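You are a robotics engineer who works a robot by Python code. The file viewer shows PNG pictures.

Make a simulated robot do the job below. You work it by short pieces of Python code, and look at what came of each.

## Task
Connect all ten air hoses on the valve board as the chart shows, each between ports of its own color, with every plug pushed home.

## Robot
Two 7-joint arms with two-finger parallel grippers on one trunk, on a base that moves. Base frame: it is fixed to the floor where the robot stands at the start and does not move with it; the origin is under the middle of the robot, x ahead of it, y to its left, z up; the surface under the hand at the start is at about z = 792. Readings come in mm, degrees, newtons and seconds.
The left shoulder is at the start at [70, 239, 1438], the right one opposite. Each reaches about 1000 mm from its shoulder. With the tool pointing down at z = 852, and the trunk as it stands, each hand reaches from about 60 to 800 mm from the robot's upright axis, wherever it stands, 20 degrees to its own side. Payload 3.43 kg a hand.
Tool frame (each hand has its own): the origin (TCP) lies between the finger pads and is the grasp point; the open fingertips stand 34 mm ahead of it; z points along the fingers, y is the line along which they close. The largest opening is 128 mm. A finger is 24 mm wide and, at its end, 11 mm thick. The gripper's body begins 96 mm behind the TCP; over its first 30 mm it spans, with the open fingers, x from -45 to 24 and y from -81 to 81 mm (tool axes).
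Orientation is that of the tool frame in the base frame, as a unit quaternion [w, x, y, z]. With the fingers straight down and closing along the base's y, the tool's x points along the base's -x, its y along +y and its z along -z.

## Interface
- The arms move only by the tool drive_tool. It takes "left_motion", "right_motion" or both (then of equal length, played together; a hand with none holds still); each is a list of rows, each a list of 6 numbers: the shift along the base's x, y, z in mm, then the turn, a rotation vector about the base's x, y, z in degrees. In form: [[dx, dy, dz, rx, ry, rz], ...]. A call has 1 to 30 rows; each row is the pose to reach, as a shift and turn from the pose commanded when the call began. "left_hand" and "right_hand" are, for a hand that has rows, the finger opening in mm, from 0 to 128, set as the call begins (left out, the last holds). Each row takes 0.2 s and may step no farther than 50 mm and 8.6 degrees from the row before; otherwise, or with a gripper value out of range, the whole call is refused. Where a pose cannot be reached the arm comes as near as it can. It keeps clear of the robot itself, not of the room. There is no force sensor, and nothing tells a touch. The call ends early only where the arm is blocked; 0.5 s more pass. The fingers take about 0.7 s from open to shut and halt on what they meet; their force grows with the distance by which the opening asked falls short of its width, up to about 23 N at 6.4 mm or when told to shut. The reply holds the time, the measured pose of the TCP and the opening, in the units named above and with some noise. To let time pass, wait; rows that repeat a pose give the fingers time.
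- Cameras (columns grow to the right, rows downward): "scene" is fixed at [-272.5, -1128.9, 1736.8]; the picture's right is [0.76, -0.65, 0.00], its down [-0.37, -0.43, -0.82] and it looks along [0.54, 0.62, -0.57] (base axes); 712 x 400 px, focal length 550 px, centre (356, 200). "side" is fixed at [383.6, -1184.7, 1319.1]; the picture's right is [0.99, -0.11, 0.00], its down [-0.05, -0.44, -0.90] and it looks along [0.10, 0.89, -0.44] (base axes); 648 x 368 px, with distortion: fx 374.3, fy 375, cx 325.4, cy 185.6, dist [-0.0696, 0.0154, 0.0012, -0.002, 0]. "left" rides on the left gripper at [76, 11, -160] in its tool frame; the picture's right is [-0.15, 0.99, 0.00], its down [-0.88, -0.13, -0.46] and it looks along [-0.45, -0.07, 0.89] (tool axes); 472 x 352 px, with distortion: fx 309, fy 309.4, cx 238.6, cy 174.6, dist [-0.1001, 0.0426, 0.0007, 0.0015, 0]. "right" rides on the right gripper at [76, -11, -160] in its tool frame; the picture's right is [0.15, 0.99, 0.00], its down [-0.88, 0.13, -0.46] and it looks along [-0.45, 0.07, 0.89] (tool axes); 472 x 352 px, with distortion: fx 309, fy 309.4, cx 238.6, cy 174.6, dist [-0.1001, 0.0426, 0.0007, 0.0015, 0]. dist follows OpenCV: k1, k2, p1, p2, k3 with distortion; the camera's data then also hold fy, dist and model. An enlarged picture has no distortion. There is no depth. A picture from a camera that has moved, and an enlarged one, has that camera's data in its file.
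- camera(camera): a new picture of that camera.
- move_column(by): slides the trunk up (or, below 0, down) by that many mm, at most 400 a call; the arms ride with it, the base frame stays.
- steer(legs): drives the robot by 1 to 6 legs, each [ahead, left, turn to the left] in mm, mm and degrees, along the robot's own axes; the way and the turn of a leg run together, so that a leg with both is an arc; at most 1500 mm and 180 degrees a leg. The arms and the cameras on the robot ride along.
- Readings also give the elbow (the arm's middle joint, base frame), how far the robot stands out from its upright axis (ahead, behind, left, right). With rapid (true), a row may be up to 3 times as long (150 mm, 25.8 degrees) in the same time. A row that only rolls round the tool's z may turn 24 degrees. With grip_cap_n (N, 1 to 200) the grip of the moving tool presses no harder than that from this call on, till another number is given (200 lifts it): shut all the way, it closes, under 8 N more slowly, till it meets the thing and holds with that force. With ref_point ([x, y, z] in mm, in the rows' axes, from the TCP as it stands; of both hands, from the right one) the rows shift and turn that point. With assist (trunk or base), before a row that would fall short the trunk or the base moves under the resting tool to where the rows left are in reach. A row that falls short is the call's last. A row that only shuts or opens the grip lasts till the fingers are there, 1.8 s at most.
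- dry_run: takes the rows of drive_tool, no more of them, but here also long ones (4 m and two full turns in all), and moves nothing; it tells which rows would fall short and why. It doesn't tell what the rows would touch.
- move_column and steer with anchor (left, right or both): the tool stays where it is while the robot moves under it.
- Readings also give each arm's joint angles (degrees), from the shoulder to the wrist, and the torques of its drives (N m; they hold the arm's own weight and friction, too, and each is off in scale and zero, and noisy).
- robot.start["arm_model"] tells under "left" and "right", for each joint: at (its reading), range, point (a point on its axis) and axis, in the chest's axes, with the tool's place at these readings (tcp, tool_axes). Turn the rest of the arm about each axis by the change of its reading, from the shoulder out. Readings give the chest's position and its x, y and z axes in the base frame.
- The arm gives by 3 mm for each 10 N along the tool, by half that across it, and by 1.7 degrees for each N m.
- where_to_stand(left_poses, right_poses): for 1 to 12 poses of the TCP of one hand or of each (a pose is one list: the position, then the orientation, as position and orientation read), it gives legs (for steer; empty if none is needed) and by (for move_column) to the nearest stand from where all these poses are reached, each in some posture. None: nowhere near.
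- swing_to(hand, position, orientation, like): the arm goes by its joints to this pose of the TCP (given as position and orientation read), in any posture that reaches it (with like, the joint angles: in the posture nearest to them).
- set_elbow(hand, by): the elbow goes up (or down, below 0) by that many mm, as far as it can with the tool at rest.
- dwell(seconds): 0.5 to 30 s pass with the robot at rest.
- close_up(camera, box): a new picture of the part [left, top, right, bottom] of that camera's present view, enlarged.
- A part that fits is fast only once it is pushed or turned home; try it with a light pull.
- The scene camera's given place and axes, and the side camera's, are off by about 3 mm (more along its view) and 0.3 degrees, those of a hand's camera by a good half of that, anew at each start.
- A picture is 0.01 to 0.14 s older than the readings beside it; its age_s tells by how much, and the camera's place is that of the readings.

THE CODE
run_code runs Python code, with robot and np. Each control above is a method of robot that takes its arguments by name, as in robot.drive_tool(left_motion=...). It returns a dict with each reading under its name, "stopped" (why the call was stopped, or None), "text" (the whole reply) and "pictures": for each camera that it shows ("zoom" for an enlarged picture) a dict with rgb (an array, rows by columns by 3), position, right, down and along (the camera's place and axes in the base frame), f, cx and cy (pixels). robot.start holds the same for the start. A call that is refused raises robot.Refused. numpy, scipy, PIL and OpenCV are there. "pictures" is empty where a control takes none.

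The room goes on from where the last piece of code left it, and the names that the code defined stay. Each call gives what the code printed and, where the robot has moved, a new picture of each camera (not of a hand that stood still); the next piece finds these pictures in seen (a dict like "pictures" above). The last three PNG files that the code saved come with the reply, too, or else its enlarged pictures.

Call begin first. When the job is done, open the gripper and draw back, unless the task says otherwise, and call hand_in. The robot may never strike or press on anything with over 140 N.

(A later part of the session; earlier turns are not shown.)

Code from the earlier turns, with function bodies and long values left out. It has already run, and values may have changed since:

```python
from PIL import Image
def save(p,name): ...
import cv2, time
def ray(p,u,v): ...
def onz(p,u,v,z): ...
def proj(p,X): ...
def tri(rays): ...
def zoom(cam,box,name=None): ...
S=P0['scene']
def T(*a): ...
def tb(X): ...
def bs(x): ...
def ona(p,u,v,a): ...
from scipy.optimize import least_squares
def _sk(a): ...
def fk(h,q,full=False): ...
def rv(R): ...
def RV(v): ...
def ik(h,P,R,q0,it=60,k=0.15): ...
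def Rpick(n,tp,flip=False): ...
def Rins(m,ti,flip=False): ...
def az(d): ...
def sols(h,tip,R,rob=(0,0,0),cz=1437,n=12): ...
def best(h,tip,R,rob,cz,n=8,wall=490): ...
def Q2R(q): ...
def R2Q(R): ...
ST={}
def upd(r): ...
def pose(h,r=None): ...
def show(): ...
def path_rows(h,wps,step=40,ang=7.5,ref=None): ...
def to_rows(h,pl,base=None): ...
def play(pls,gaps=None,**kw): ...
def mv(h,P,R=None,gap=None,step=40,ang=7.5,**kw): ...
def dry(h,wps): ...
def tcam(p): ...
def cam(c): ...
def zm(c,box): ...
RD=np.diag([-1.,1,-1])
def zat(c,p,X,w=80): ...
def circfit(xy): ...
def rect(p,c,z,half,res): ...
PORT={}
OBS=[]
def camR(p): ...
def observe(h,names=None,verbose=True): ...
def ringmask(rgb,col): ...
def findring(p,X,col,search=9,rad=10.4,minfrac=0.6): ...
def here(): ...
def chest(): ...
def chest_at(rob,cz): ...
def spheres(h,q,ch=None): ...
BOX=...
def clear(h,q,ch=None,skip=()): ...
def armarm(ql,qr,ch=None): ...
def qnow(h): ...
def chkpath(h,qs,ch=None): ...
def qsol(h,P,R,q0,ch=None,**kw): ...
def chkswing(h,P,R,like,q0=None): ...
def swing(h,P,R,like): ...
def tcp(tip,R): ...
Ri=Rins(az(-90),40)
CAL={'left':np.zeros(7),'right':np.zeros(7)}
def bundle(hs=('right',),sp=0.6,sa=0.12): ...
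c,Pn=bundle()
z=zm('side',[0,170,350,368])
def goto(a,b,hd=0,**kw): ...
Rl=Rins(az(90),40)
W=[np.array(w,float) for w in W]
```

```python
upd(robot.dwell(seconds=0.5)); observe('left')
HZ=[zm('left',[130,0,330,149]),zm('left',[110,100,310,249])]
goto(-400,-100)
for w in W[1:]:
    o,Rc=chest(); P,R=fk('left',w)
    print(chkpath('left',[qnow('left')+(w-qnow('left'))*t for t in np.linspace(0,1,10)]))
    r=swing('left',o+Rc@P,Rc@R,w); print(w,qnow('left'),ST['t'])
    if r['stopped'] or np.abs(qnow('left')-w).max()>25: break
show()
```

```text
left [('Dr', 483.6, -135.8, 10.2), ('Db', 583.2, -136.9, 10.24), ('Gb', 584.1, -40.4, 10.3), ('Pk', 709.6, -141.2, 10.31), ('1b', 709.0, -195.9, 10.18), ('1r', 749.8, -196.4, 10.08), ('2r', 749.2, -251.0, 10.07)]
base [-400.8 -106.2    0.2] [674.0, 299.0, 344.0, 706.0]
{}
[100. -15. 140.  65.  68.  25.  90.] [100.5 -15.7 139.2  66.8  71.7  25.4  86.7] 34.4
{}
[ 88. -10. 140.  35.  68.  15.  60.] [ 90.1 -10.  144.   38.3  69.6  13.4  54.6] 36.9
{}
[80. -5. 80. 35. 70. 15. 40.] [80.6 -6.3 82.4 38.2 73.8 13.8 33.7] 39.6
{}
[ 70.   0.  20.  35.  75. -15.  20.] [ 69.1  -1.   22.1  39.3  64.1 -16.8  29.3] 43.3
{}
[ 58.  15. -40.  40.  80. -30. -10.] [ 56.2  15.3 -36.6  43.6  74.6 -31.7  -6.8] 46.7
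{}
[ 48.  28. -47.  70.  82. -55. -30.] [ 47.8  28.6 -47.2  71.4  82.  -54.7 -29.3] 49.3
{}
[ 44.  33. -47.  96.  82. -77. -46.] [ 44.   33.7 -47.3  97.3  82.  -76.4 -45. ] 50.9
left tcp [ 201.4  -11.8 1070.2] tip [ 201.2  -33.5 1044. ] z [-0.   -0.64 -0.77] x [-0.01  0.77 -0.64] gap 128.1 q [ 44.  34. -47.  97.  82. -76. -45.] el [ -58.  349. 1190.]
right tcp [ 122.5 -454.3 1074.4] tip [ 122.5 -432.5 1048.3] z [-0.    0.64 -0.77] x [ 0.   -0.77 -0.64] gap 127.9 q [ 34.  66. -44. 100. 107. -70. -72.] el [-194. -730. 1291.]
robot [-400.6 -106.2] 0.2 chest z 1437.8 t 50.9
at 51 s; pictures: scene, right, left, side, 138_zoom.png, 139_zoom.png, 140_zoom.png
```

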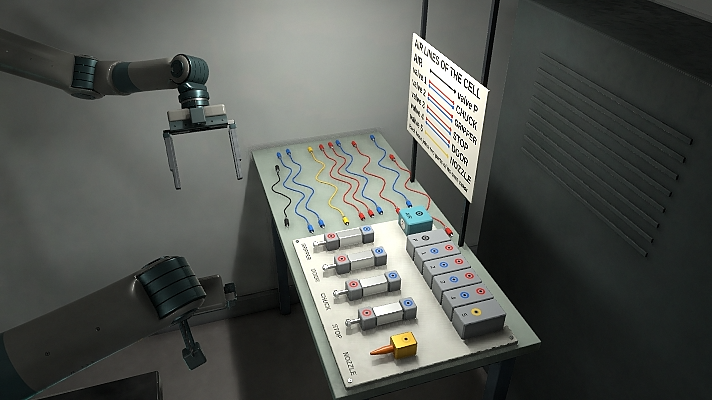

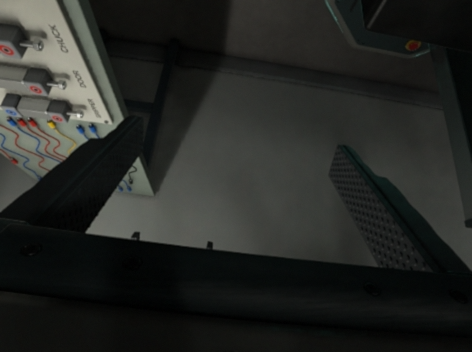

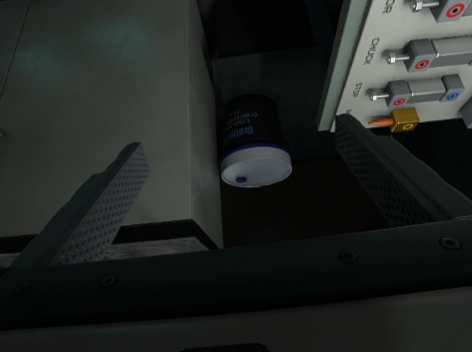

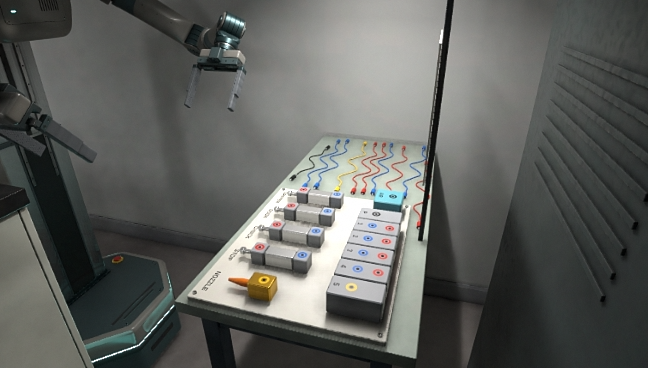

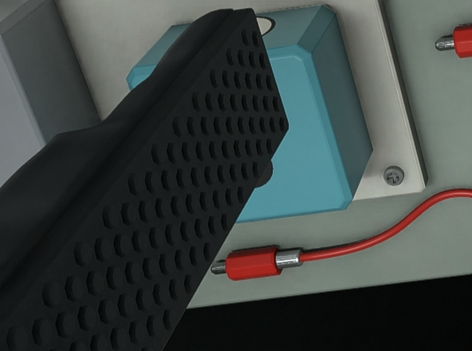

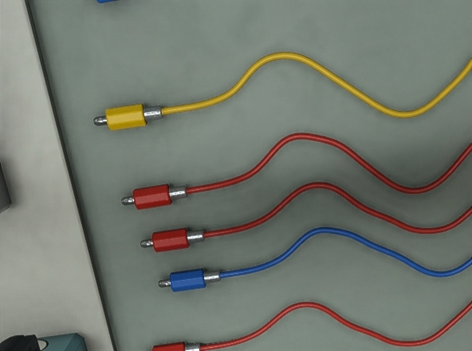

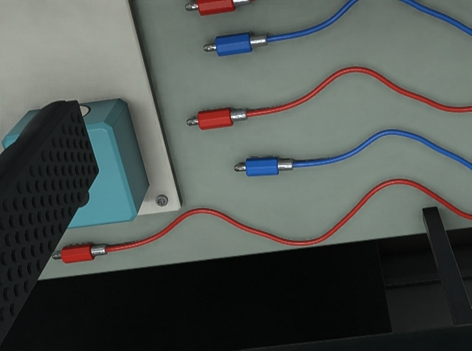

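```python
def fixobs(c):
    p=cam(c); out=[]; zs=[]
    W_=p['rgb'].shape[1]
    for n,X in PORT.items():
        z=None
        for zz in zs:
            a,b=proj(zz,X)[0]; H,W=zz['rgb'].shape[:2]
            if 70<a<W-70 and 60<b<H-60: z=zz
        if z is None: z=zat(c,p,X,W_/6); zs.append(z)
        f=findring(z,X,n[-1],search=22,minfrac=0.6)
        if f is None: print('miss',n); continue
        Rc=camR(z); d=Rc.T@(f[0]-z['position']); out.append(dict(h=c,n=n,o=z['position'],R=Rc,xy=d[:2]/d[2],k=0)); print(n,(f[0]-X).round(1),end='; ')
    print(); return out
FO={c:fixobs(c) for c in ['scene','side']}
def pnp(obs,sp=3,sa=0.3,sig=0.15):
    def res(x):
        e=[]
        for o in obs:
            R=o['R']@RV(x[3:]); t=o['o']+o['R']@x[:3]; d=R.T@(PORT[o['n']]-t); e.append((d[:2]/d[2]-o['xy'])*d[2]/sig)
        return np.r_[np.concatenate(e),x[:3]/sp,x[3:]/sa]
    s=least_squares(res,np.zeros(6),loss='soft_l1',f_scale=2); return s.x,res(s.x)[:-6].reshape(-1,2)*sig
for c in FO:
    x,e=pnp(FO[c]); print(c,x); print({o['n']:ee.round(2).tolist() for o,ee in zip(FO[c],e)})
REF={'scene':zm('scene',[250,120,550,400]),'side':zm('side',[170,120,450,368])}
goto(60,-60); show()
```

```text
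Sr [-6.5  5.5  0. ]; Cr [-7.8  5.5  0. ]; Dr [-8.   5.9  0. ]; Gr [-8.2  6.3  0. ]; Sb [-7.6  5.   0. ]; Cb [-7.8  5.3  0. ]; Db [-7.9  5.6  0. ]; Gb [-8.1  5.9  0. ]; miss Ny
Pk [-7.9  5.3  0. ]; 1b [-7.8  5.2  0. ]; 1r [-7.8  5.1  0. ]; 2b [-7.7  5.   0. ]; 2r [-7.7  5.   0. ]; 3b [-7.6  4.9  0. ]; 3r [-7.6  4.8  0. ]; 4b [-7.6  4.7  0. ]; 4r [-7.5  4.8  0. ]; 5y [-7.5  4.7  0. ]; Ak [-8.1  5.5  0. ]; 
Sr [-5.1  4.1  0. ]; Cr [-4.5  3.6  0. ]; Dr [-4.7  4.3  0. ]; Gr [-5.   5.3  0. ]; Sb [-3.9  2.9  0. ]; Cb [-4.1  3.4  0. ]; Db [-4.1  4.   0. ]; Gb [-4.3  4.8  0. ]; Ny [-3.8  2.3  0. ]; Pk [-3.5  3.8  0. ]; 1b [-3.4  3.5  0. ]; 1r [-3.3  3.5  0. ]; 2b [-3.4  3.1  0. ]; 2r [-3.2  3.1  0. ]; 3b [-3.4  2.8  0. ]; 3r [-3.3  2.8  0. ]; 4b [-3.4  2.4  0. ]; 4r [-3.2  2.4  0. ]; 5y [-3.4  2.2  0. ]; Ak [-3.4  4.5  0. ]; 
scene [ 2.05  2.66  0.66  0.02  0.29 -0.14]
{'Sr': [-0.83, 0.41], 'Cr': [0.11, -0.06], 'Dr': [0.1, -0.04], 'Gr': [0.06, -0.01], 'Sb': [0.07, -0.04], 'Cb': [0.06, -0.03], 'Db': [0.03, -0.04], 'Gb': [-0.02, -0.03], 'Pk': [-0.01, -0.01], '1b': [-0.03, 0.0], '1r': [-0.04, 0.03], '2b': [-0.02, 0.01], '2r': [-0.05, 0.03], '3b': [-0.0, 0.01], '3r': [-0.02, 0.0], '4b': [0.07, -0.07], '4r': [-0.05, 0.03], '5y': [0.11, -0.05], 'Ak': [-0.06, 0.03]}
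side [ 1.78  0.67  0.06 -0.11  0.06 -0.07]
{'Sr': [0.11, 0.66], 'Cr': [-0.04, -0.1], 'Dr': [0.02, -0.06], 'Gr': [0.01, 0.06], 'Sb': [-0.03, -0.0], 'Cb': [0.1, -0.05], 'Db': [0.01, -0.06], 'Gb': [0.02, -0.03], 'Ny': [-0.19, -0.11], 'Pk': [-0.01, 0.01], '1b': [-0.05, 0.03], '1r': [-0.02, 0.05], '2b': [-0.02, 0.01], '2r': [-0.02, 0.03], '3b': [-0.04, 0.02], '3r': [0.03, 0.03], '4b': [0.1, -0.05], '4r': [0.0, -0.02], '5y': [0.06, -0.02], 'Ak': [-0.04, -0.01]}
base [ 61.1 -58.4   0.2] [683.0, 299.0, 543.0, 704.0]
left tcp [ 659.9   36.  1069.7] tip [ 659.6   14.2 1043.5] z [-0.01 -0.64 -0.77] x [-0.01  0.77 -0.64] gap 128.1 q [ 44.  34. -47.  97.  82. -76. -45.] el [ 401.  400. 1187.]
right tcp [ 582.  -408.9 1074.3] tip [ 581.9 -387.1 1048.2] z [-0.    0.64 -0.77] x [ 0.   -0.77 -0.64] gap 127.9 q [ 34.  66. -44. 100. 107. -70. -72.] el [ 262. -684. 1291.]
robot [ 61.1 -58.4] 0.2 chest z 1437.8 t 54.6
at 55 s; pictures: scene, right, left, side, 169_zoom.png, 170_zoom.png, 171_zoom.png
```

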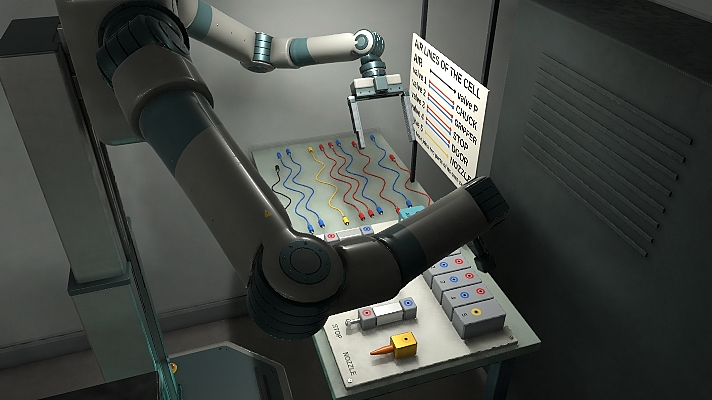

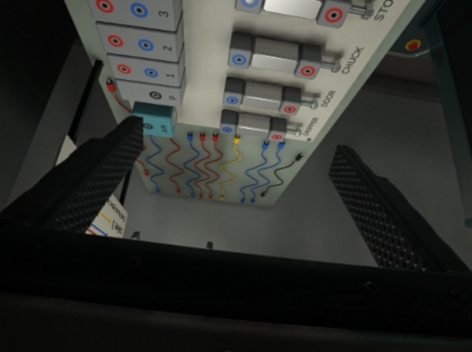

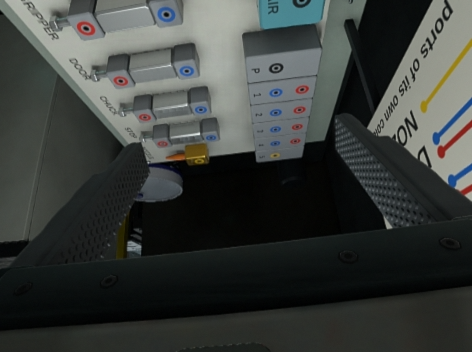

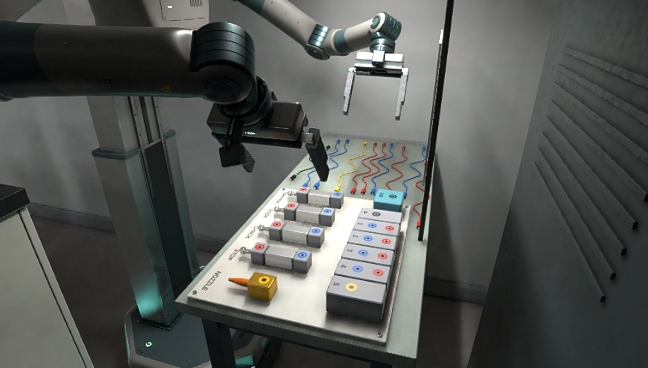

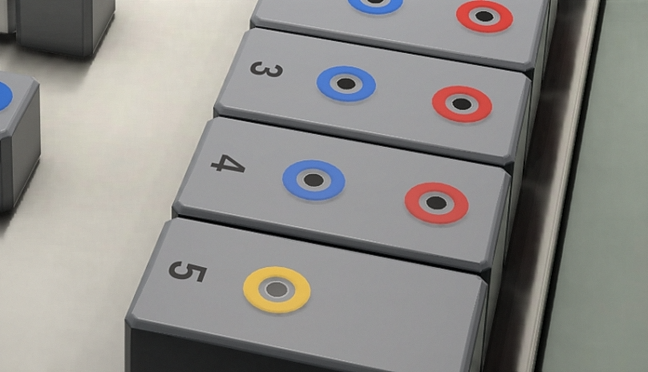

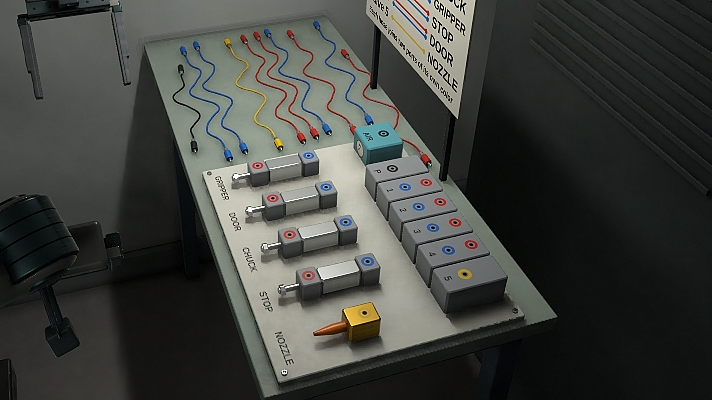

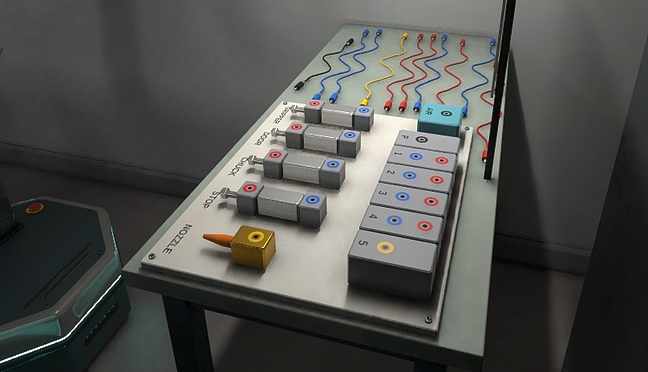

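```python
for c in FO: CAL[c]=pnp(FO[c])[0]
def predict(h,pl,q0=None,ch=None,k=0.03):
    q=qnow(h) if q0 is None else np.array(q0,float); qs=[];em=0
    o,Rc=ch or chest()
    if q0 is None:
        Pm,Rm=pose(h); Pf,Rf=fk(h,q); off=Rc.T@(Pm-o)-Pf
    else: off=0
    for P,R in pl:
        q,e=ik(h,Rc.T@(P-o)-off,Rc.T@R,q,it=12,k=k); qs.append(q); em=max(em,e)
    return qs,em
def safe(h,wps,step=40,ang=7.5,need=25,ign=('table','cyl','valve'),gap=None,vb=True,**kw):
    pl=path_rows(h,wps,step,ang); qs,e=predict(h,pl); c=chkpath(h,qs)
    bad={k:v for k,v in c.items() if v<need and k not in ign}
    if bad or e>3: print('NOT MOVED',h,c,'err',round(e,1),qs[-1].round()); return False
    ok=play({h:pl},{h:gap} if gap is not None else None,**kw)
    if vb: print(h,'pred',qs[-1].round(),'got',qnow(h).round(),c,'el',tb(ST[h+'_elbow']).round())
    return ok
upd(robot.dwell(seconds=0.5)); observe('left')
for tip,R in [([620,-130,930],Rins(az(100),40)),([640,-170,940],Rins(az(140),25)),([640,-150,960],RV([0,5,0])@RD)]:
    if not safe('left',[(tcp(tip,R),R)],ign=()): break
    upd(robot.dwell(seconds=0.5)); observe('left')
show()
```

```text
left [('Sr', 483.0, -332.6, 9.95), ('Cr', 484.9, -232.9, 10.02), ('Dr', 485.5, -136.4, 10.12), ('Gr', 486.2, -39.9, 10.18), ('Sb', 583.6, -330.4, 10.05), ('Cb', 584.3, -233.8, 10.12), ('Db', 585.0, -137.3, 10.2), ('Gb', 585.7, -40.7, 10.27), ('Ny', 538.2, -426.4, 10.51), ('Pk', 711.4, -141.3, 10.31), ('1b', 711.0, -196.1, 10.15), ('1r', 751.9, -196.4, 10.05), ('2b', 710.6, -250.8, 10.1), ('2r', 751.5, -251.2, 9.99), ('3b', 710.3, -305.6, 10.06), ('3r', 751.1, -306.0, 9.93), ('4b', 709.9, -360.3, 10.02), ('4r', 750.7, -360.8, 9.87)]
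left pred [ 35.  21. -57.  96.  58. -63. -28.] got [ 34.  20. -55.  96.  57. -64. -28.] {'wall': 109, 'chart': 74, 'post2': 113, 'cyl': 100, 'valve': 97} el [ 374.  303. 1109.]
left [('Cr', 485.5, -234.6, 10.14), ('Dr', 486.3, -138.2, 10.23), ('Sb', 584.1, -332.4, 10.14), ('Cb', 584.9, -235.8, 10.22), ('Db', 585.6, -139.2, 10.32), ('Ny', 538.6, -428.3, 10.47), ('Pk', 712.0, -143.3, 10.36), ('1b', 711.6, -198.1, 10.23), ('1r', 752.5, -198.6, 10.17), ('2b', 711.2, -253.0, 10.19), ('3b', 710.8, -307.8, 10.15), ('3r', 751.7, -308.4, 10.03), ('4b', 710.4, -362.8, 10.09), ('4r', 751.3, -363.3, 9.96), ('5y', 710.0, -417.6, 9.91)]
left pred [ 35.   5. -57.  97.  24. -87.  22.] got [ 33.   4. -55.  97.  22. -88.  20.] {'chart': 117, 'cyl': 102, 'valve': 96} el [ 381.  183. 1090.]
left [('Sb', 583.2, -329.2, 10.17), ('Cb', 584.1, -233.2, 10.22), ('Ny', 537.8, -424.4, 10.38), ('Pk', 710.6, -141.3, 10.28), ('1b', 710.0, -195.7, 10.19), ('1r', 750.7, -196.1, 10.11), ('2b', 709.6, -250.1, 10.16), ('2r', 750.1, -250.5, 10.07), ('3b', 709.0, -304.5, 10.13), ('3r', 749.6, -304.9, 10.03), ('4b', 708.5, -358.9, 10.1), ('4r', 749.1, -359.3, 9.99), ('5y', 708.0, -413.2, 9.92), ('Ak', 739.2, -37.6, 10.29)]
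left pred [  45.   -8.  -48.   72.   33. -111.   52.] got [  44.   -8.  -47.   73.   31. -112.   52.] {'chart': 88, 'post1': 88, 'cyl': 116, 'valve': 100} el [ 441.   97. 1153.]
left [('Sb', 582.8, -330.5, 10.24), ('Cb', 583.5, -234.2, 10.29), ('Db', 584.2, -138.1, 10.32), ('Gb', 584.9, -42.0, 10.34), ('Pk', 710.0, -141.9, 10.3), ('1b', 709.6, -196.4, 10.22), ('1r', 750.3, -196.7, 10.16), ('2b', 709.3, -251.0, 10.22), ('2r', 749.9, -251.3, 10.15), ('5y', 708.2, -414.6, 10.22), ('Ak', 738.5, -38.1, 10.28)]
left tcp [ 644.4 -150.9  993.9] tip [ 641.4 -150.9  960. ] z [-0.09  0.   -1.  ] x [-1.    0.    0.09] gap 128.1 q [  44.   -8.  -47.   73.   31. -112.   52.] el [ 441.   97. 1153.]
right tcp [ 581.  -408.2 1073.9] tip [ 581.  -386.4 1047.8] z [-0.    0.64 -0.77] x [ 0.   -0.77 -0.64] gap 127.9 q [ 34.  66. -44. 100. 107. -70. -71.] el [ 263. -678. 1290.]
robot [ 61.1 -58.4] 0.2 chest z 1438.4 t 62.0
at 62 s; pictures: scene, left, side, 223_zoom.png, 224_zoom.png, 225_zoom.png
```

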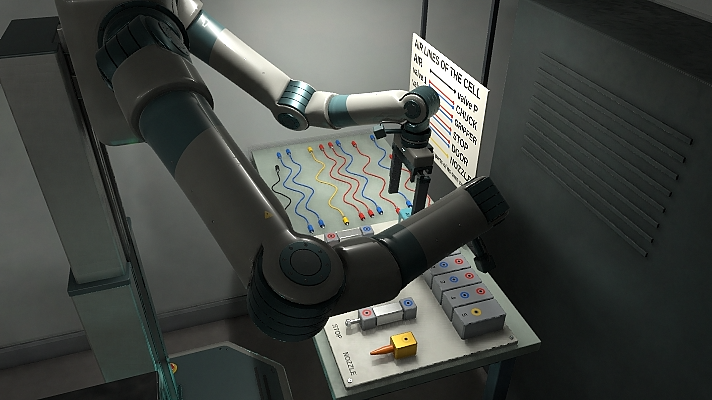

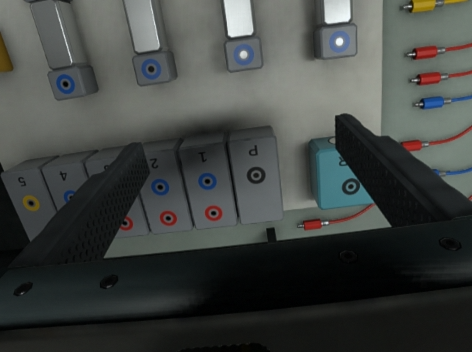

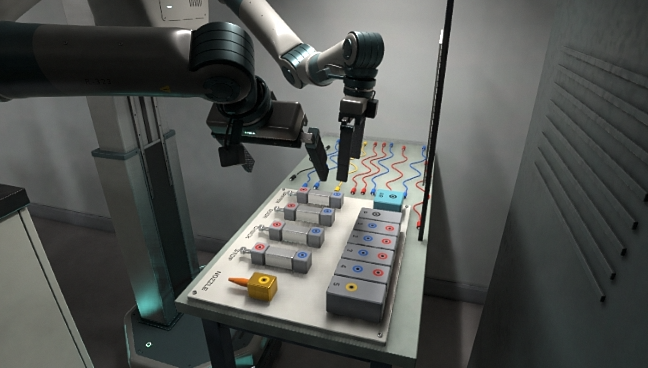

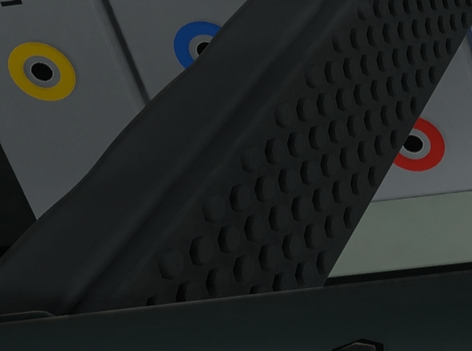

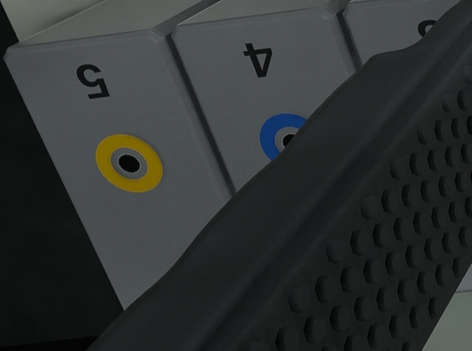

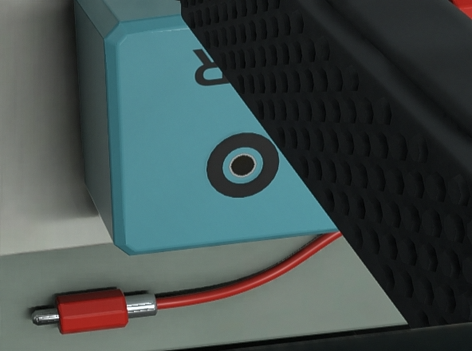

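```python
c,Pn=bundle(('right','left'))
for n in Pn: print(n,Pn[n],end='; ')
for h in c: CAL[h]=c[h]
for n in Pn: PORT[n]=Pn[n]
for k in FO: CAL[k]=pnp(FO[k])[0]
def corr(p,x):
    q=dict(p); R=camR(p); R2=R@RV(x[3:6]); q['position']=p['position']+R@x[:3]; q['right'],q['down'],q['along']=R2.T; return q
def ccam(c): return corr(cam(c),CAL[c])
def czm(c,box): return corr(zm(c,box),CAL[c])
def czat(c,X,w=80,p=None): return corr(zat(c,p or ccam(c),X,w),CAL[c])
def ortho(ps,a0,a1,b0,b1,z,res=0.5,grid=50):
    aa,bb=np.meshgrid(np.arange(a1,a0,-res),np.arange(b1,b0,-res),indexing='ij')
    X=np.c_[aa.ravel(),bb.ravel(),np.full(aa.size,z)]; out=np.zeros(aa.shape+(3,),np.uint8); bw=np.zeros(aa.shape)
    for p in ps:
        d=(X-p['position'])@camR(p); uv=(d[:,:2]/d[:,2:]*p['f']+[p['cx'],p['cy']]) if p.get('dist') is None else proj(p,X)
        uv=uv.reshape(aa.shape+(2,)).astype(np.float32); H,W=p['rgb'].shape[:2]
        w=np.minimum(np.minimum(uv[...,0],W-1-uv[...,0]),np.minimum(uv[...,1],H-1-uv[...,1]))
        im=cv2.remap(p['rgb'],uv[...,0],uv[...,1],cv2.INTER_CUBIC); m=w>bw; out[m]=im[m]; bw[m]=w[m]
    raw=out.copy()
    if grid:
        for a in np.arange(np.ceil(a0/grid)*grid,a1,grid):
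            y=int((a1-a)/res); cv2.line(out,(0,y),(12,y),(255,255,0),1); cv2.putText(out,str(int(a)),(14,y+4),0,0.4,(255,255,0))
        for b in np.arange(np.ceil(b0/grid)*grid,b1,grid):
            x=int((b1-b)/res); cv2.line(out,(x,0),(x,12),(255,255,0),1); cv2.putText(out,str(int(b)),(x-12,24),0,0.4,(255,255,0))
    return out,raw
VIEWS=[]
R=RV([0,5,0])@RD
for tip in [[680,20,1050],[680,200,1050],[680,380,1050]]:
    if not safe('left',[(tcp(tip,R),R)],ign=()): break
    upd(robot.dwell(seconds=0.5)); VIEWS+=[czm('left',[145,0,335,142]),czm('left',[145,110,335,245]),czm('left',[60,0,250,135]),czm('left',[230,0,420,110])][:2]
im,raw=ortho(VIEWS,370,850,-120,570,795,0.6); Image.fromarray(im).save('a.png')
```

```text
rms 0.03 max 0.07 {'right': array([-0.58, -1.36, -0.21,  0.04,  0.08, -0.04]), 'left': array([-1.07,  0.15, -0.45,  0.02,  0.14, -0.2 ])} [827.77 827.82 841.83 841.83]
   ('left', 28.8) [ 0.14 -0.   -0.06  0.02  0.01 -0.13]
   ('left', 55.1) [ 0.5  -0.49  0.53 -0.01  0.01  0.05]
   ('left', 57.2) [-0.01 -0.97 -0.36  0.06  0.02 -0.01]
   ('left', 59.5) [-0.49  0.67  0.25 -0.01  0.05 -0.03]
   ('left', 62.0) [-0.24  0.75 -0.38 -0.05 -0.05  0.04]
   ('right', 7.7) [-0.05  0.18  0.06 -0.01 -0.08  0.04]
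   ('right', 10.4) [-0.01 -0.69 -1.27  0.1   0.06 -0.06]
   ('right', 12.5) [-0.03 -0.31  0.03 -0.04 -0.01 -0.07]
   ('right', 20.7) [-0.61  1.57  0.46 -0.11  0.03  0.03]
   ('right', 22.6) [ 0.68 -0.81  0.04  0.11  0.03  0.  ]
   ('right', 24.5) [-0.    0.33  0.3  -0.02 -0.01  0.04]
1b [ 711.66 -197.9   841.83]; 1r [ 752.73 -198.06  841.83]; 2b [ 711.47 -252.97  841.83]; 2r [ 752.5  -253.13  841.83]; 3b [ 711.26 -308.05  841.83]; 3r [ 752.32 -308.19  841.83]; 4b [ 711.06 -363.12  841.83]; 4r [ 752.11 -363.3   841.83]; 5y [ 710.84 -418.21  841.83]; Ak [740.3  -37.81 841.83]; Cb [ 584.37 -236.46  827.77]; Cr [ 484.21 -236.1   827.77]; Db [ 584.72 -139.32  827.77]; Dr [ 484.57 -138.96  827.77]; Gb [585.06 -42.22 827.77]; Gr [484.92 -41.84 827.77]; Ny [ 538.55 -430.52  827.82]; Pk [ 711.87 -142.82  841.83]; Sb [ 583.98 -333.57  827.77]; Sr [ 483.84 -333.24  827.77]; left pred [  55.   15.  -52.   87.   57. -115.   55.] got [  66.   20.  -69.   88.   71. -102.   62.] {'chart': 62, 'post1': 81} el [ 509.  300. 1280.]
OFF left [-1.4 -0.4  2.6] 0.4
left pred [ 67.  40. -72.  92.  77. -97.  49.] got [  64.   39.  -66.   93.   74. -100.   48.] {'wall': 61, 'chart': 62, 'post2': 50} el [ 449.  428. 1293.]
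at 66 s; pictures: scene, left, side, a.png
```

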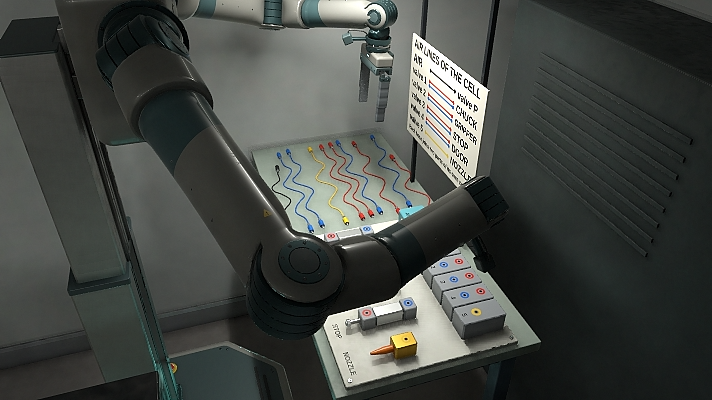

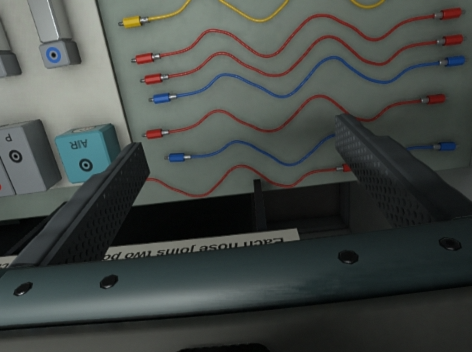

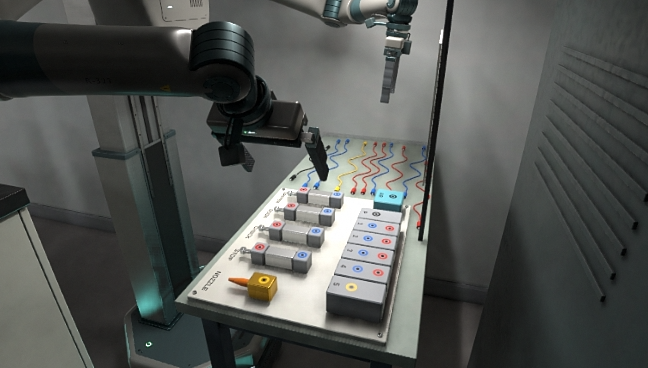

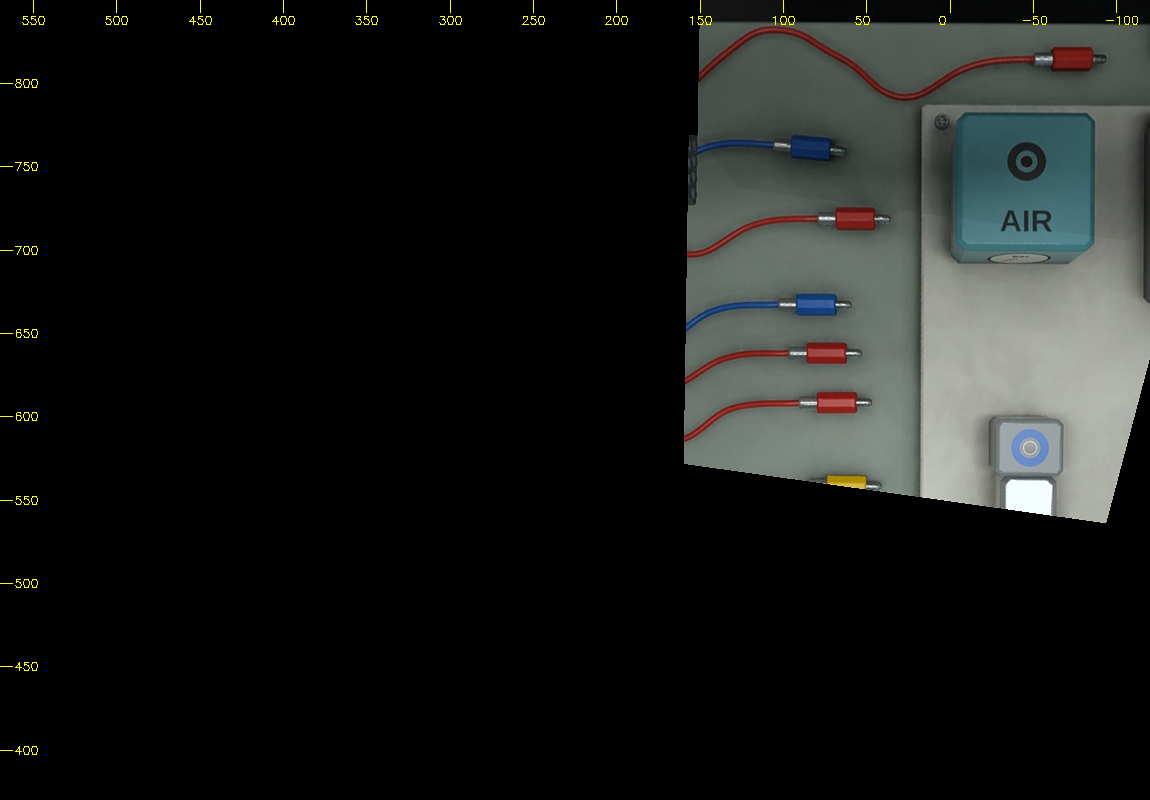

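```python
def play(pls,gaps=None,tol=7,**kw):
    gaps=gaps or {}
    n=max(len(v) for v in pls.values())
    pls={h:v+[v[-1]]*(n-len(v)) for h,v in pls.items()}
    base={h:pose(h) for h in pls}
    for i in range(0,n,30):
        a=dict(kw)
        for h in pls:
            a[h+'_motion']=to_rows(h,pls[h][i:i+30],base[h]); base[h]=pls[h][min(i+29,n-1)]
            if h in gaps: a[h+'_hand']=float(gaps[h])
        r=upd(robot.drive_tool(**a))
        if r.get('stopped'): print(r['text'][:400]); return False
    ok=True
    for h in pls:
        P,R=pose(h); e=np.linalg.norm(P-pls[h][-1][0]); ea=np.degrees(np.linalg.norm(rv(R@pls[h][-1][1].T)))
        if e>tol or ea>1.5: print('OFF',h,(P-pls[h][-1][0]).round(1),round(ea,1),r['text'][:200]); ok=False
    return ok
SV=[czm('scene',b) for b in [[250,135,369,202],[330,120,449,187],[260,175,379,242],[350,170,469,237]]]
im,raw=ortho(SV,370,850,-120,570,794,0.6); Image.fromarray(im).save('a.png')
```

```text
at 66 s; pictures: a.png
```

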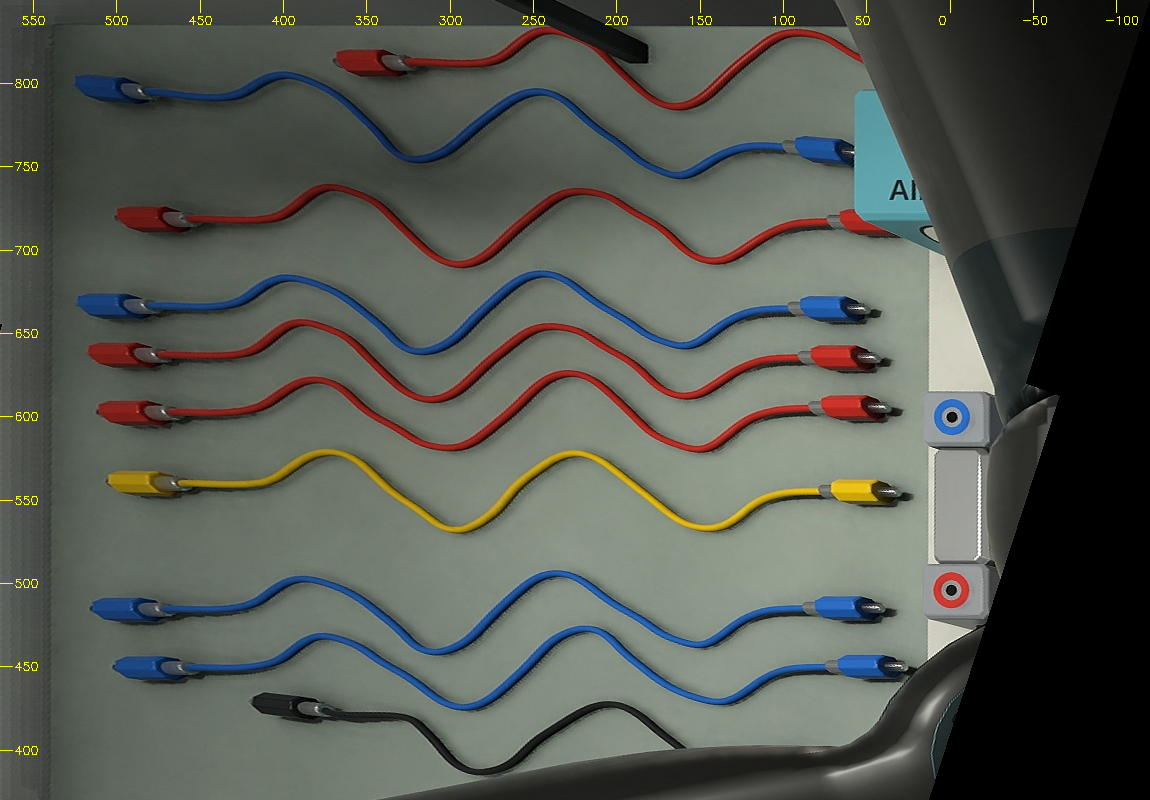

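```python
LV=[czat('left',[620,70,790],80),czat('left',[640,490,790],80)]
SV2=[czat('scene',[620,70,790],118),czat('scene',[640,490,790],118)]
DV=[czat('side',[620,70,790],108),czat('side',[640,490,790],108)]
def hosepts(p,col,z):
    v=ringmask(p['rgb'],col); m=v>0.25
    ys,xs=np.nonzero(m); d=np.c_[(xs-p['cx'])/p['f'],(ys-p['cy'])/p['f'],np.ones(len(xs))]@camR(p).T
    return p['position']+d*((z-p['position'][2])/d[:,2])[:,None]
# match hose masks between left camera and scene camera for the hose height
LV3=czm('left',[170,10,400,170])
for z in range(780,797,1):
    a=ortho([LV3],590,730,120,420,z,0.5,0)[1]; b=ortho(SV,590,730,120,420,z,0.5,0)[1]
    va=np.clip(ringmask(a,'r')-0.1,0,1); vb=np.clip(ringmask(b,'r')-0.1,0,1)
    print(z,round(float((va*vb).sum()/np.sqrt((va**2).sum()*(vb**2).sum())),3),end='; ')
def mont(ims,cols=None,name='a.png'):
    ims=[i['rgb'] if isinstance(i,dict) else i for i in ims]; cols=cols or len(ims)
    H=max(i.shape[0] for i in ims);W=max(i.shape[1] for i in ims); rows=-(-len(ims)//cols)
    o=np.zeros((rows*H,cols*W,3),np.uint8)
    for k,i in enumerate(ims): o[k//cols*H:k//cols*H+i.shape[0],k%cols*W:k%cols*W+i.shape[1]]=i
    Image.fromarray(o).save(name)
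mont(LV,name='a.png');mont(SV2,name='b.png');mont(DV,name='c.png')
```

```text
780 0.633; 781 0.807; 782 0.88; 783 0.848; 784 0.708; 785 0.539; 786 0.39; 787 0.298; 788 0.229; 789 0.178; 790 0.143; 791 0.12; 792 0.104; 793 0.091; 794 0.081; 795 0.073; 796 0.066;
at 66 s; pictures: a.png, b.png, c.png
```

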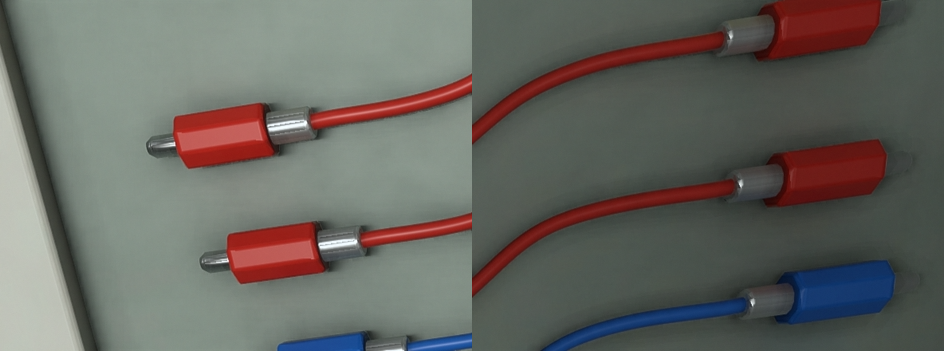

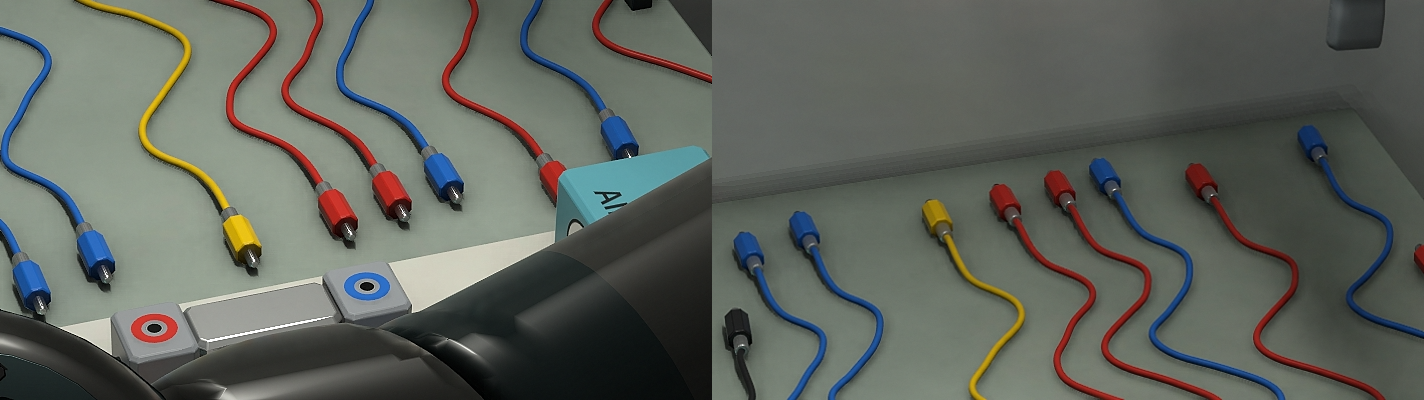

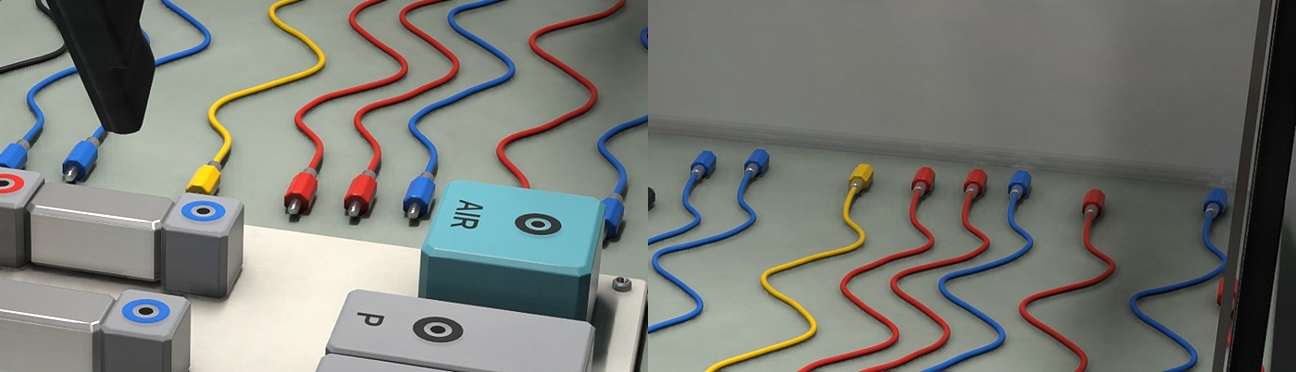

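```python
im,raw=ortho([LV[0]],590,650,30,110,786,0.1,10); Image.fromarray(im).save('a.png')
im,raw=ortho(SV,370,850,-120,570,785,0.6); Image.fromarray(im).save('b.png')
print('wall/table edge',onz(SV2[1],0,202,780),onz(SV2[1],630,108,780))
for uv in [(0,371),(276,311)]: print(onz(corr(tcam(S),CAL['scene']),*uv,0))
sc=ccam('scene')
print('post bases',onz(sc,461,246,780),onz(sc,412,181,780))
print('chart',tri([ray(sc,412,33),ray(ccam('side'),442.5,30)]))
```

```text
wall/table edge [444.67 566.75 780.  ] [838.95 564.89 780.  ]
[-676.42  560.88    0.  ]
[388.39 542.88   0.  ]
post bases [ 826.38 -135.69  780.  ] [828.12 210.02 780.  ]
chart (array([ 817.97,  258.11, 1247.4 ]), [1.2063413539034968, 1.2063413539031753])
at 66 s; pictures: a.png, b.png
```

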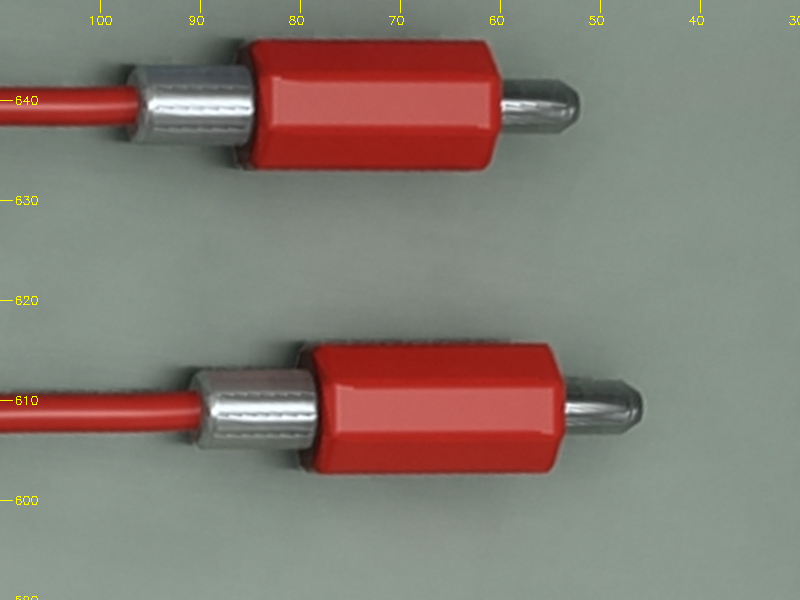

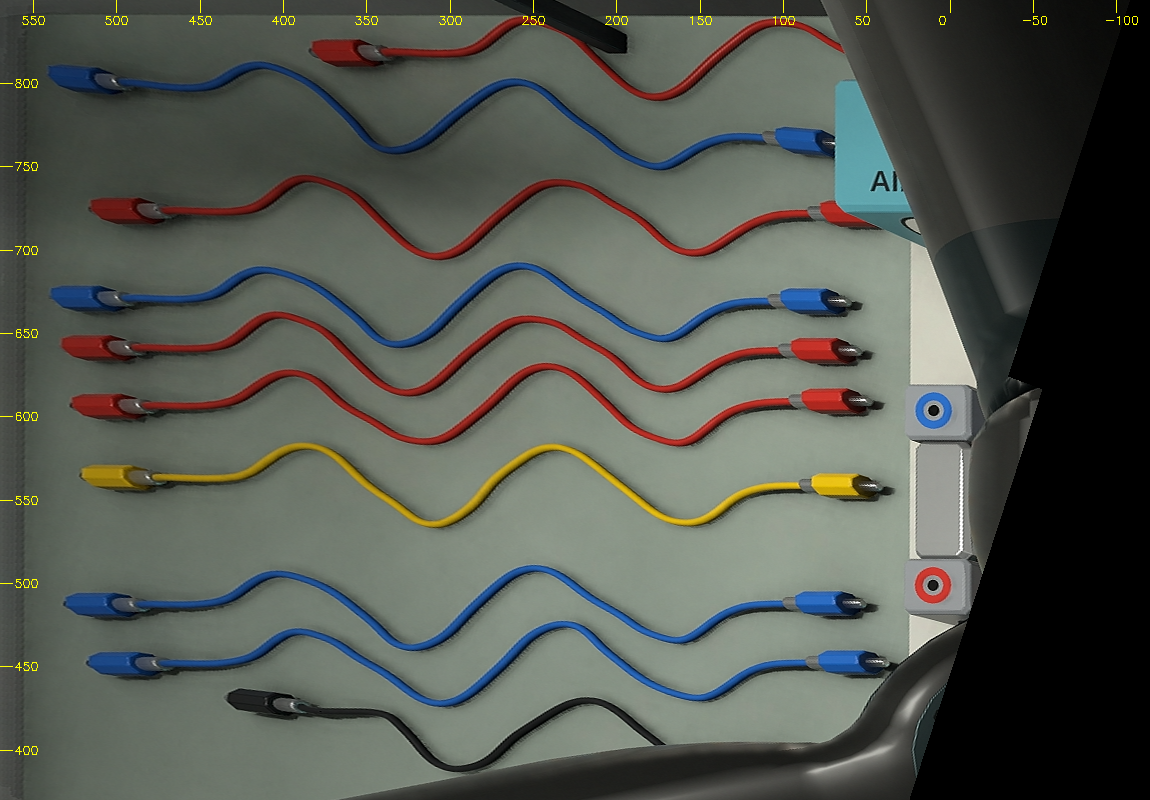

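```python
BOX.update({'wall':([-3000,563,0],[3000,900,3000]),'chart':([812,-178,945],[830,262,1255]),'post1':([818,-146,780],[840,-124,2000]),'post2':([818,198,780],[840,222,2000]),'table':([368,-505,730],[842,570,780]),'cyl':([440,-450,780],[606,-20,829]),'valve':([675,-450,780],[785,-2,843])})
ZP=785.6
rs=corr(REF['scene'],CAL['scene']); print(onz(rs,194,146,ZP),onz(rs,181,69,ZP))
HOSE={'k':([398,140],[430,417]),'b1':([452,60],[452,500]),'b2':([488,73],[488,514]),'y':([559,62],[564,504]),'r1':([609,67],[607,510]),'r2':([639,73],[641,515]),'b3':([669,80],[672,522]),'r3':([721,56],[724,498]),'b4':([765,84],[803,523]),'r4':([819,-75],[818,365])}
def bestq(h,tip,R,rob,cz,n=8,need=30):
    ch=chest_at(rob,cz); out=[]
    for m,q,el in sols(h,tip,R,rob,cz,n):
        c=clear(h,q,ch); c['table']=clear2(h,q,ch)
        if q[4]>0 and q[5]<0 and min(c['wall'],c['chart'],c['post2'],c['table'])>need: out.append((round(m),q.round(),el.round()))
    return out[0] if out else None
def clear2(h,q,ch):
    s,r=spheres(h,q,ch); return (s[:12,2]-r[:12]).min()-850
for rob,cz in [((100,190,0),1400),((100,190,0),1300),((180,190,0),1350),((180,190,10),1350),((100,190,10),1350)]:
    print(rob,cz)
    for tip in [[398,140,ZP],[452,60,ZP],[670,80,ZP]]: print('  ',tip,bestq('right',tip,Rpick(az(-90),45),rob,cz))
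```

```text
[394.72 110.1  785.6 ] [429.75 411.58 785.6 ]
(100, 190, 0) 1400
   [398, 140, 785.6] (11, array([  55.,  -11., -127.,   84.,   73., -104.,   23.]), array([ 499.,   57., 1148.]))
   [452, 60, 785.6] None
   [670, 80, 785.6] (13, array([  54.,   -6., -103.,   46.,   48., -102.,  -25.]), array([ 509.,   30., 1150.]))
(100, 190, 0) 1300
   [398, 140, 785.6] None
   [452, 60, 785.6] (15, array([  73.,   -2., -128.,  105.,   82., -100.,   27.]), array([ 572.,   -8., 1158.]))
   [670, 80, 785.6] (14, array([  73.,   -4., -120.,   67.,   75., -101.,  -12.]), array([ 572.,    6., 1163.]))
(180, 190, 0) 1350
   [398, 140, 785.6] (9, array([  57.,  -14., -129.,   98.,   80., -105.,   40.]), array([ 581.,   81., 1111.]))
   [452, 60, 785.6] (13, array([  62.,   -4., -131.,  105.,   76., -102.,   35.]), array([ 617.,    3., 1136.]))
   [670, 80, 785.6] None
(180, 190, 10) 1350
   [398, 140, 785.6] (14, array([  58.,   -8., -128.,  103.,   82., -101.,   46.]), array([ 616.,  110., 1111.]))
   [452, 60, 785.6] (15, array([  62.,    4., -130.,  110.,   77., -100.,   42.]), array([ 653.,   27., 1131.]))
   [670, 80, 785.6] (16, array([  69.,    8., -123.,   84.,   76.,  -99.,    8.]), array([ 683.,    4., 1184.]))
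(100, 190, 10) 1350
   [398, 140, 785.6] (15, array([  63.,   -4., -127.,   98.,   82., -100.,   36.]), array([ 565.,   88., 1142.]))
   [452, 60, 785.6] (16, array([  68.,    6., -131.,  104.,   78.,  -96.,   31.]), array([ 597.,   16., 1172.]))
   [670, 80, 785.6] (17, array([  69.,    7., -120.,   70.,   73.,  -98.,   -6.]), array([ 602.,   11., 1182.]))
at 66 s; pictures: none, as the robot has not moved
```

```python
def allq(h,tip,R,rob,cz,n=16,need=25):
    ch=chest_at(rob,cz); out=[]
    for m,q,el in sols(h,tip,R,rob,cz,n):
        c=clear(h,q,ch); s,r=spheres(h,q,ch); ov=s[:12,0]>368-r[:12]; c['table']=((s[:12,2]-r[:12])[ov]).min()-800
        c={k:round(c[k]) for k in ['wall','chart','post2','table']}
        if min(c.values())>need and q[5]<0: out.append((round(m),q.round().tolist(),el.round().tolist(),c))
    return out
for rob,cz in [((100,160,0),1380),((100,160,10),1380),((100,0,0),1380),((120,-80,0),1380)]:
    print(rob,cz)
    for tip in [[430,412,ZP],[452,500,ZP],[672,520,ZP]]:
        for s in allq('left',tip,Rpick(az(90),45),rob,cz)[:3]: print('  ',tip[:2],s)
```

```text
(100, 160, 0) 1380
   [430, 412] (8, [-15.0, -15.0, -14.0, 107.0, -63.0, -100.0, -88.0], [98.0, 283.0, 973.0], {'wall': 95, 'chart': 301, 'post2': 307, 'table': 121})
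   [452, 500] (16, [-12.0, -7.0, -8.0, 109.0, -54.0, -99.0, -93.0], [116.0, 342.0, 958.0], {'wall': 57, 'chart': 294, 'post2': 309, 'table': 114})
   [672, 520] (16, [19.0, -2.0, -8.0, 75.0, -45.0, -99.0, -87.0], [337.0, 376.0, 986.0], {'wall': 37, 'chart': 100, 'post2': 126, 'table': 118})
(100, 160, 10) 1380
   [430, 412] (10, [-11.0, -13.0, -25.0, 102.0, -61.0, -102.0, -87.0], [100.0, 293.0, 967.0], {'wall': 87, 'chart': 301, 'post2': 307, 'table': 120})
   [672, 520] (6, [23.0, -17.0, 1.0, 64.0, -61.0, -87.0, -91.0], [336.0, 319.0, 1016.0], {'wall': 37, 'chart': 100, 'post2': 126, 'table': 122})
(100, 0, 0) 1380
   [430, 412] (16, [-15.0, 1.0, -4.0, 113.0, -46.0, -99.0, -93.0], [93.0, 245.0, 957.0], {'wall': 145, 'chart': 301, 'post2': 307, 'table': 118})
   [452, 500] (11, [-11.0, 21.0, -9.0, 110.0, -26.0, -104.0, -83.0], [123.0, 387.0, 979.0], {'wall': 57, 'chart': 294, 'post2': 309, 'table': 122})
   [452, 500] (0, [70.0, -23.0, 142.0, 110.0, 32.0, -19.0, 90.0], [538.0, 91.0, 1220.0], {'wall': 57, 'chart': 206, 'post2': 231, 'table': 122})
   [672, 520] (9, [27.0, -14.0, 42.0, 74.0, -69.0, -65.0, -114.0], [386.0, 155.0, 1019.0], {'wall': 37, 'chart': 100, 'post2': 126, 'table': 122})
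   [672, 520] (2, [77.0, -11.0, 145.0, 74.0, 143.0, -18.0, -38.0], [577.0, 174.0, 1262.0], {'wall': 37, 'chart': 100, 'post2': 126, 'table': 122})
(120, -80, 0) 1380
   [430, 412] (23, [-17.0, 3.0, 7.0, 115.0, -40.0, -92.0, -100.0], [94.0, 185.0, 962.0], {'wall': 145, 'chart': 301, 'post2': 307, 'table': 119})
   [430, 412] (3, [-9.0, 40.0, -31.0, 115.0, -9.0, -112.0, -56.0], [163.0, 419.0, 1039.0], {'wall': 76, 'chart': 301, 'post2': 307, 'table': 122})
   [452, 500] (27, [-14.0, 9.0, 15.0, 109.0, -32.0, -88.0, -104.0], [122.0, 236.0, 963.0], {'wall': 57, 'chart': 294, 'post2': 309, 'table': 116})
   [452, 500] (14, [-14.0, 39.0, -15.0, 109.0, -9.0, -101.0, -68.0], [142.0, 425.0, 1045.0], {'wall': 57, 'chart': 294, 'post2': 309, 'table': 122})
   [452, 500] (5, [62.0, -18.0, 131.0, 109.0, 4.0, -24.0, 118.0], [546.0, 48.0, 1170.0], {'wall': 57, 'chart': 198, 'post2': 242, 'table': 122})
   [672, 520] (28, [45.0, 47.0, -81.0, 74.0, 29.0, -87.0, -47.0], [416.0, 451.0, 1161.0], {'wall': 37, 'chart': 100, 'post2': 126, 'table': 122})
   [672, 520] (28, [16.0, 18.0, 0.0, 74.0, -28.0, -87.0, -95.0], [337.0, 289.0, 998.0], {'wall': 37, 'chart': 100, 'post2': 126, 'table': 122})
   [672, 520] (23, [31.0, 43.0, -55.0, 74.0, 14.0, -92.0, -59.0], [378.0, 433.0, 1107.0], {'wall': 37, 'chart': 100, 'post2': 126, 'table': 122})
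at 66 s; pictures: none, as the robot has not moved
```

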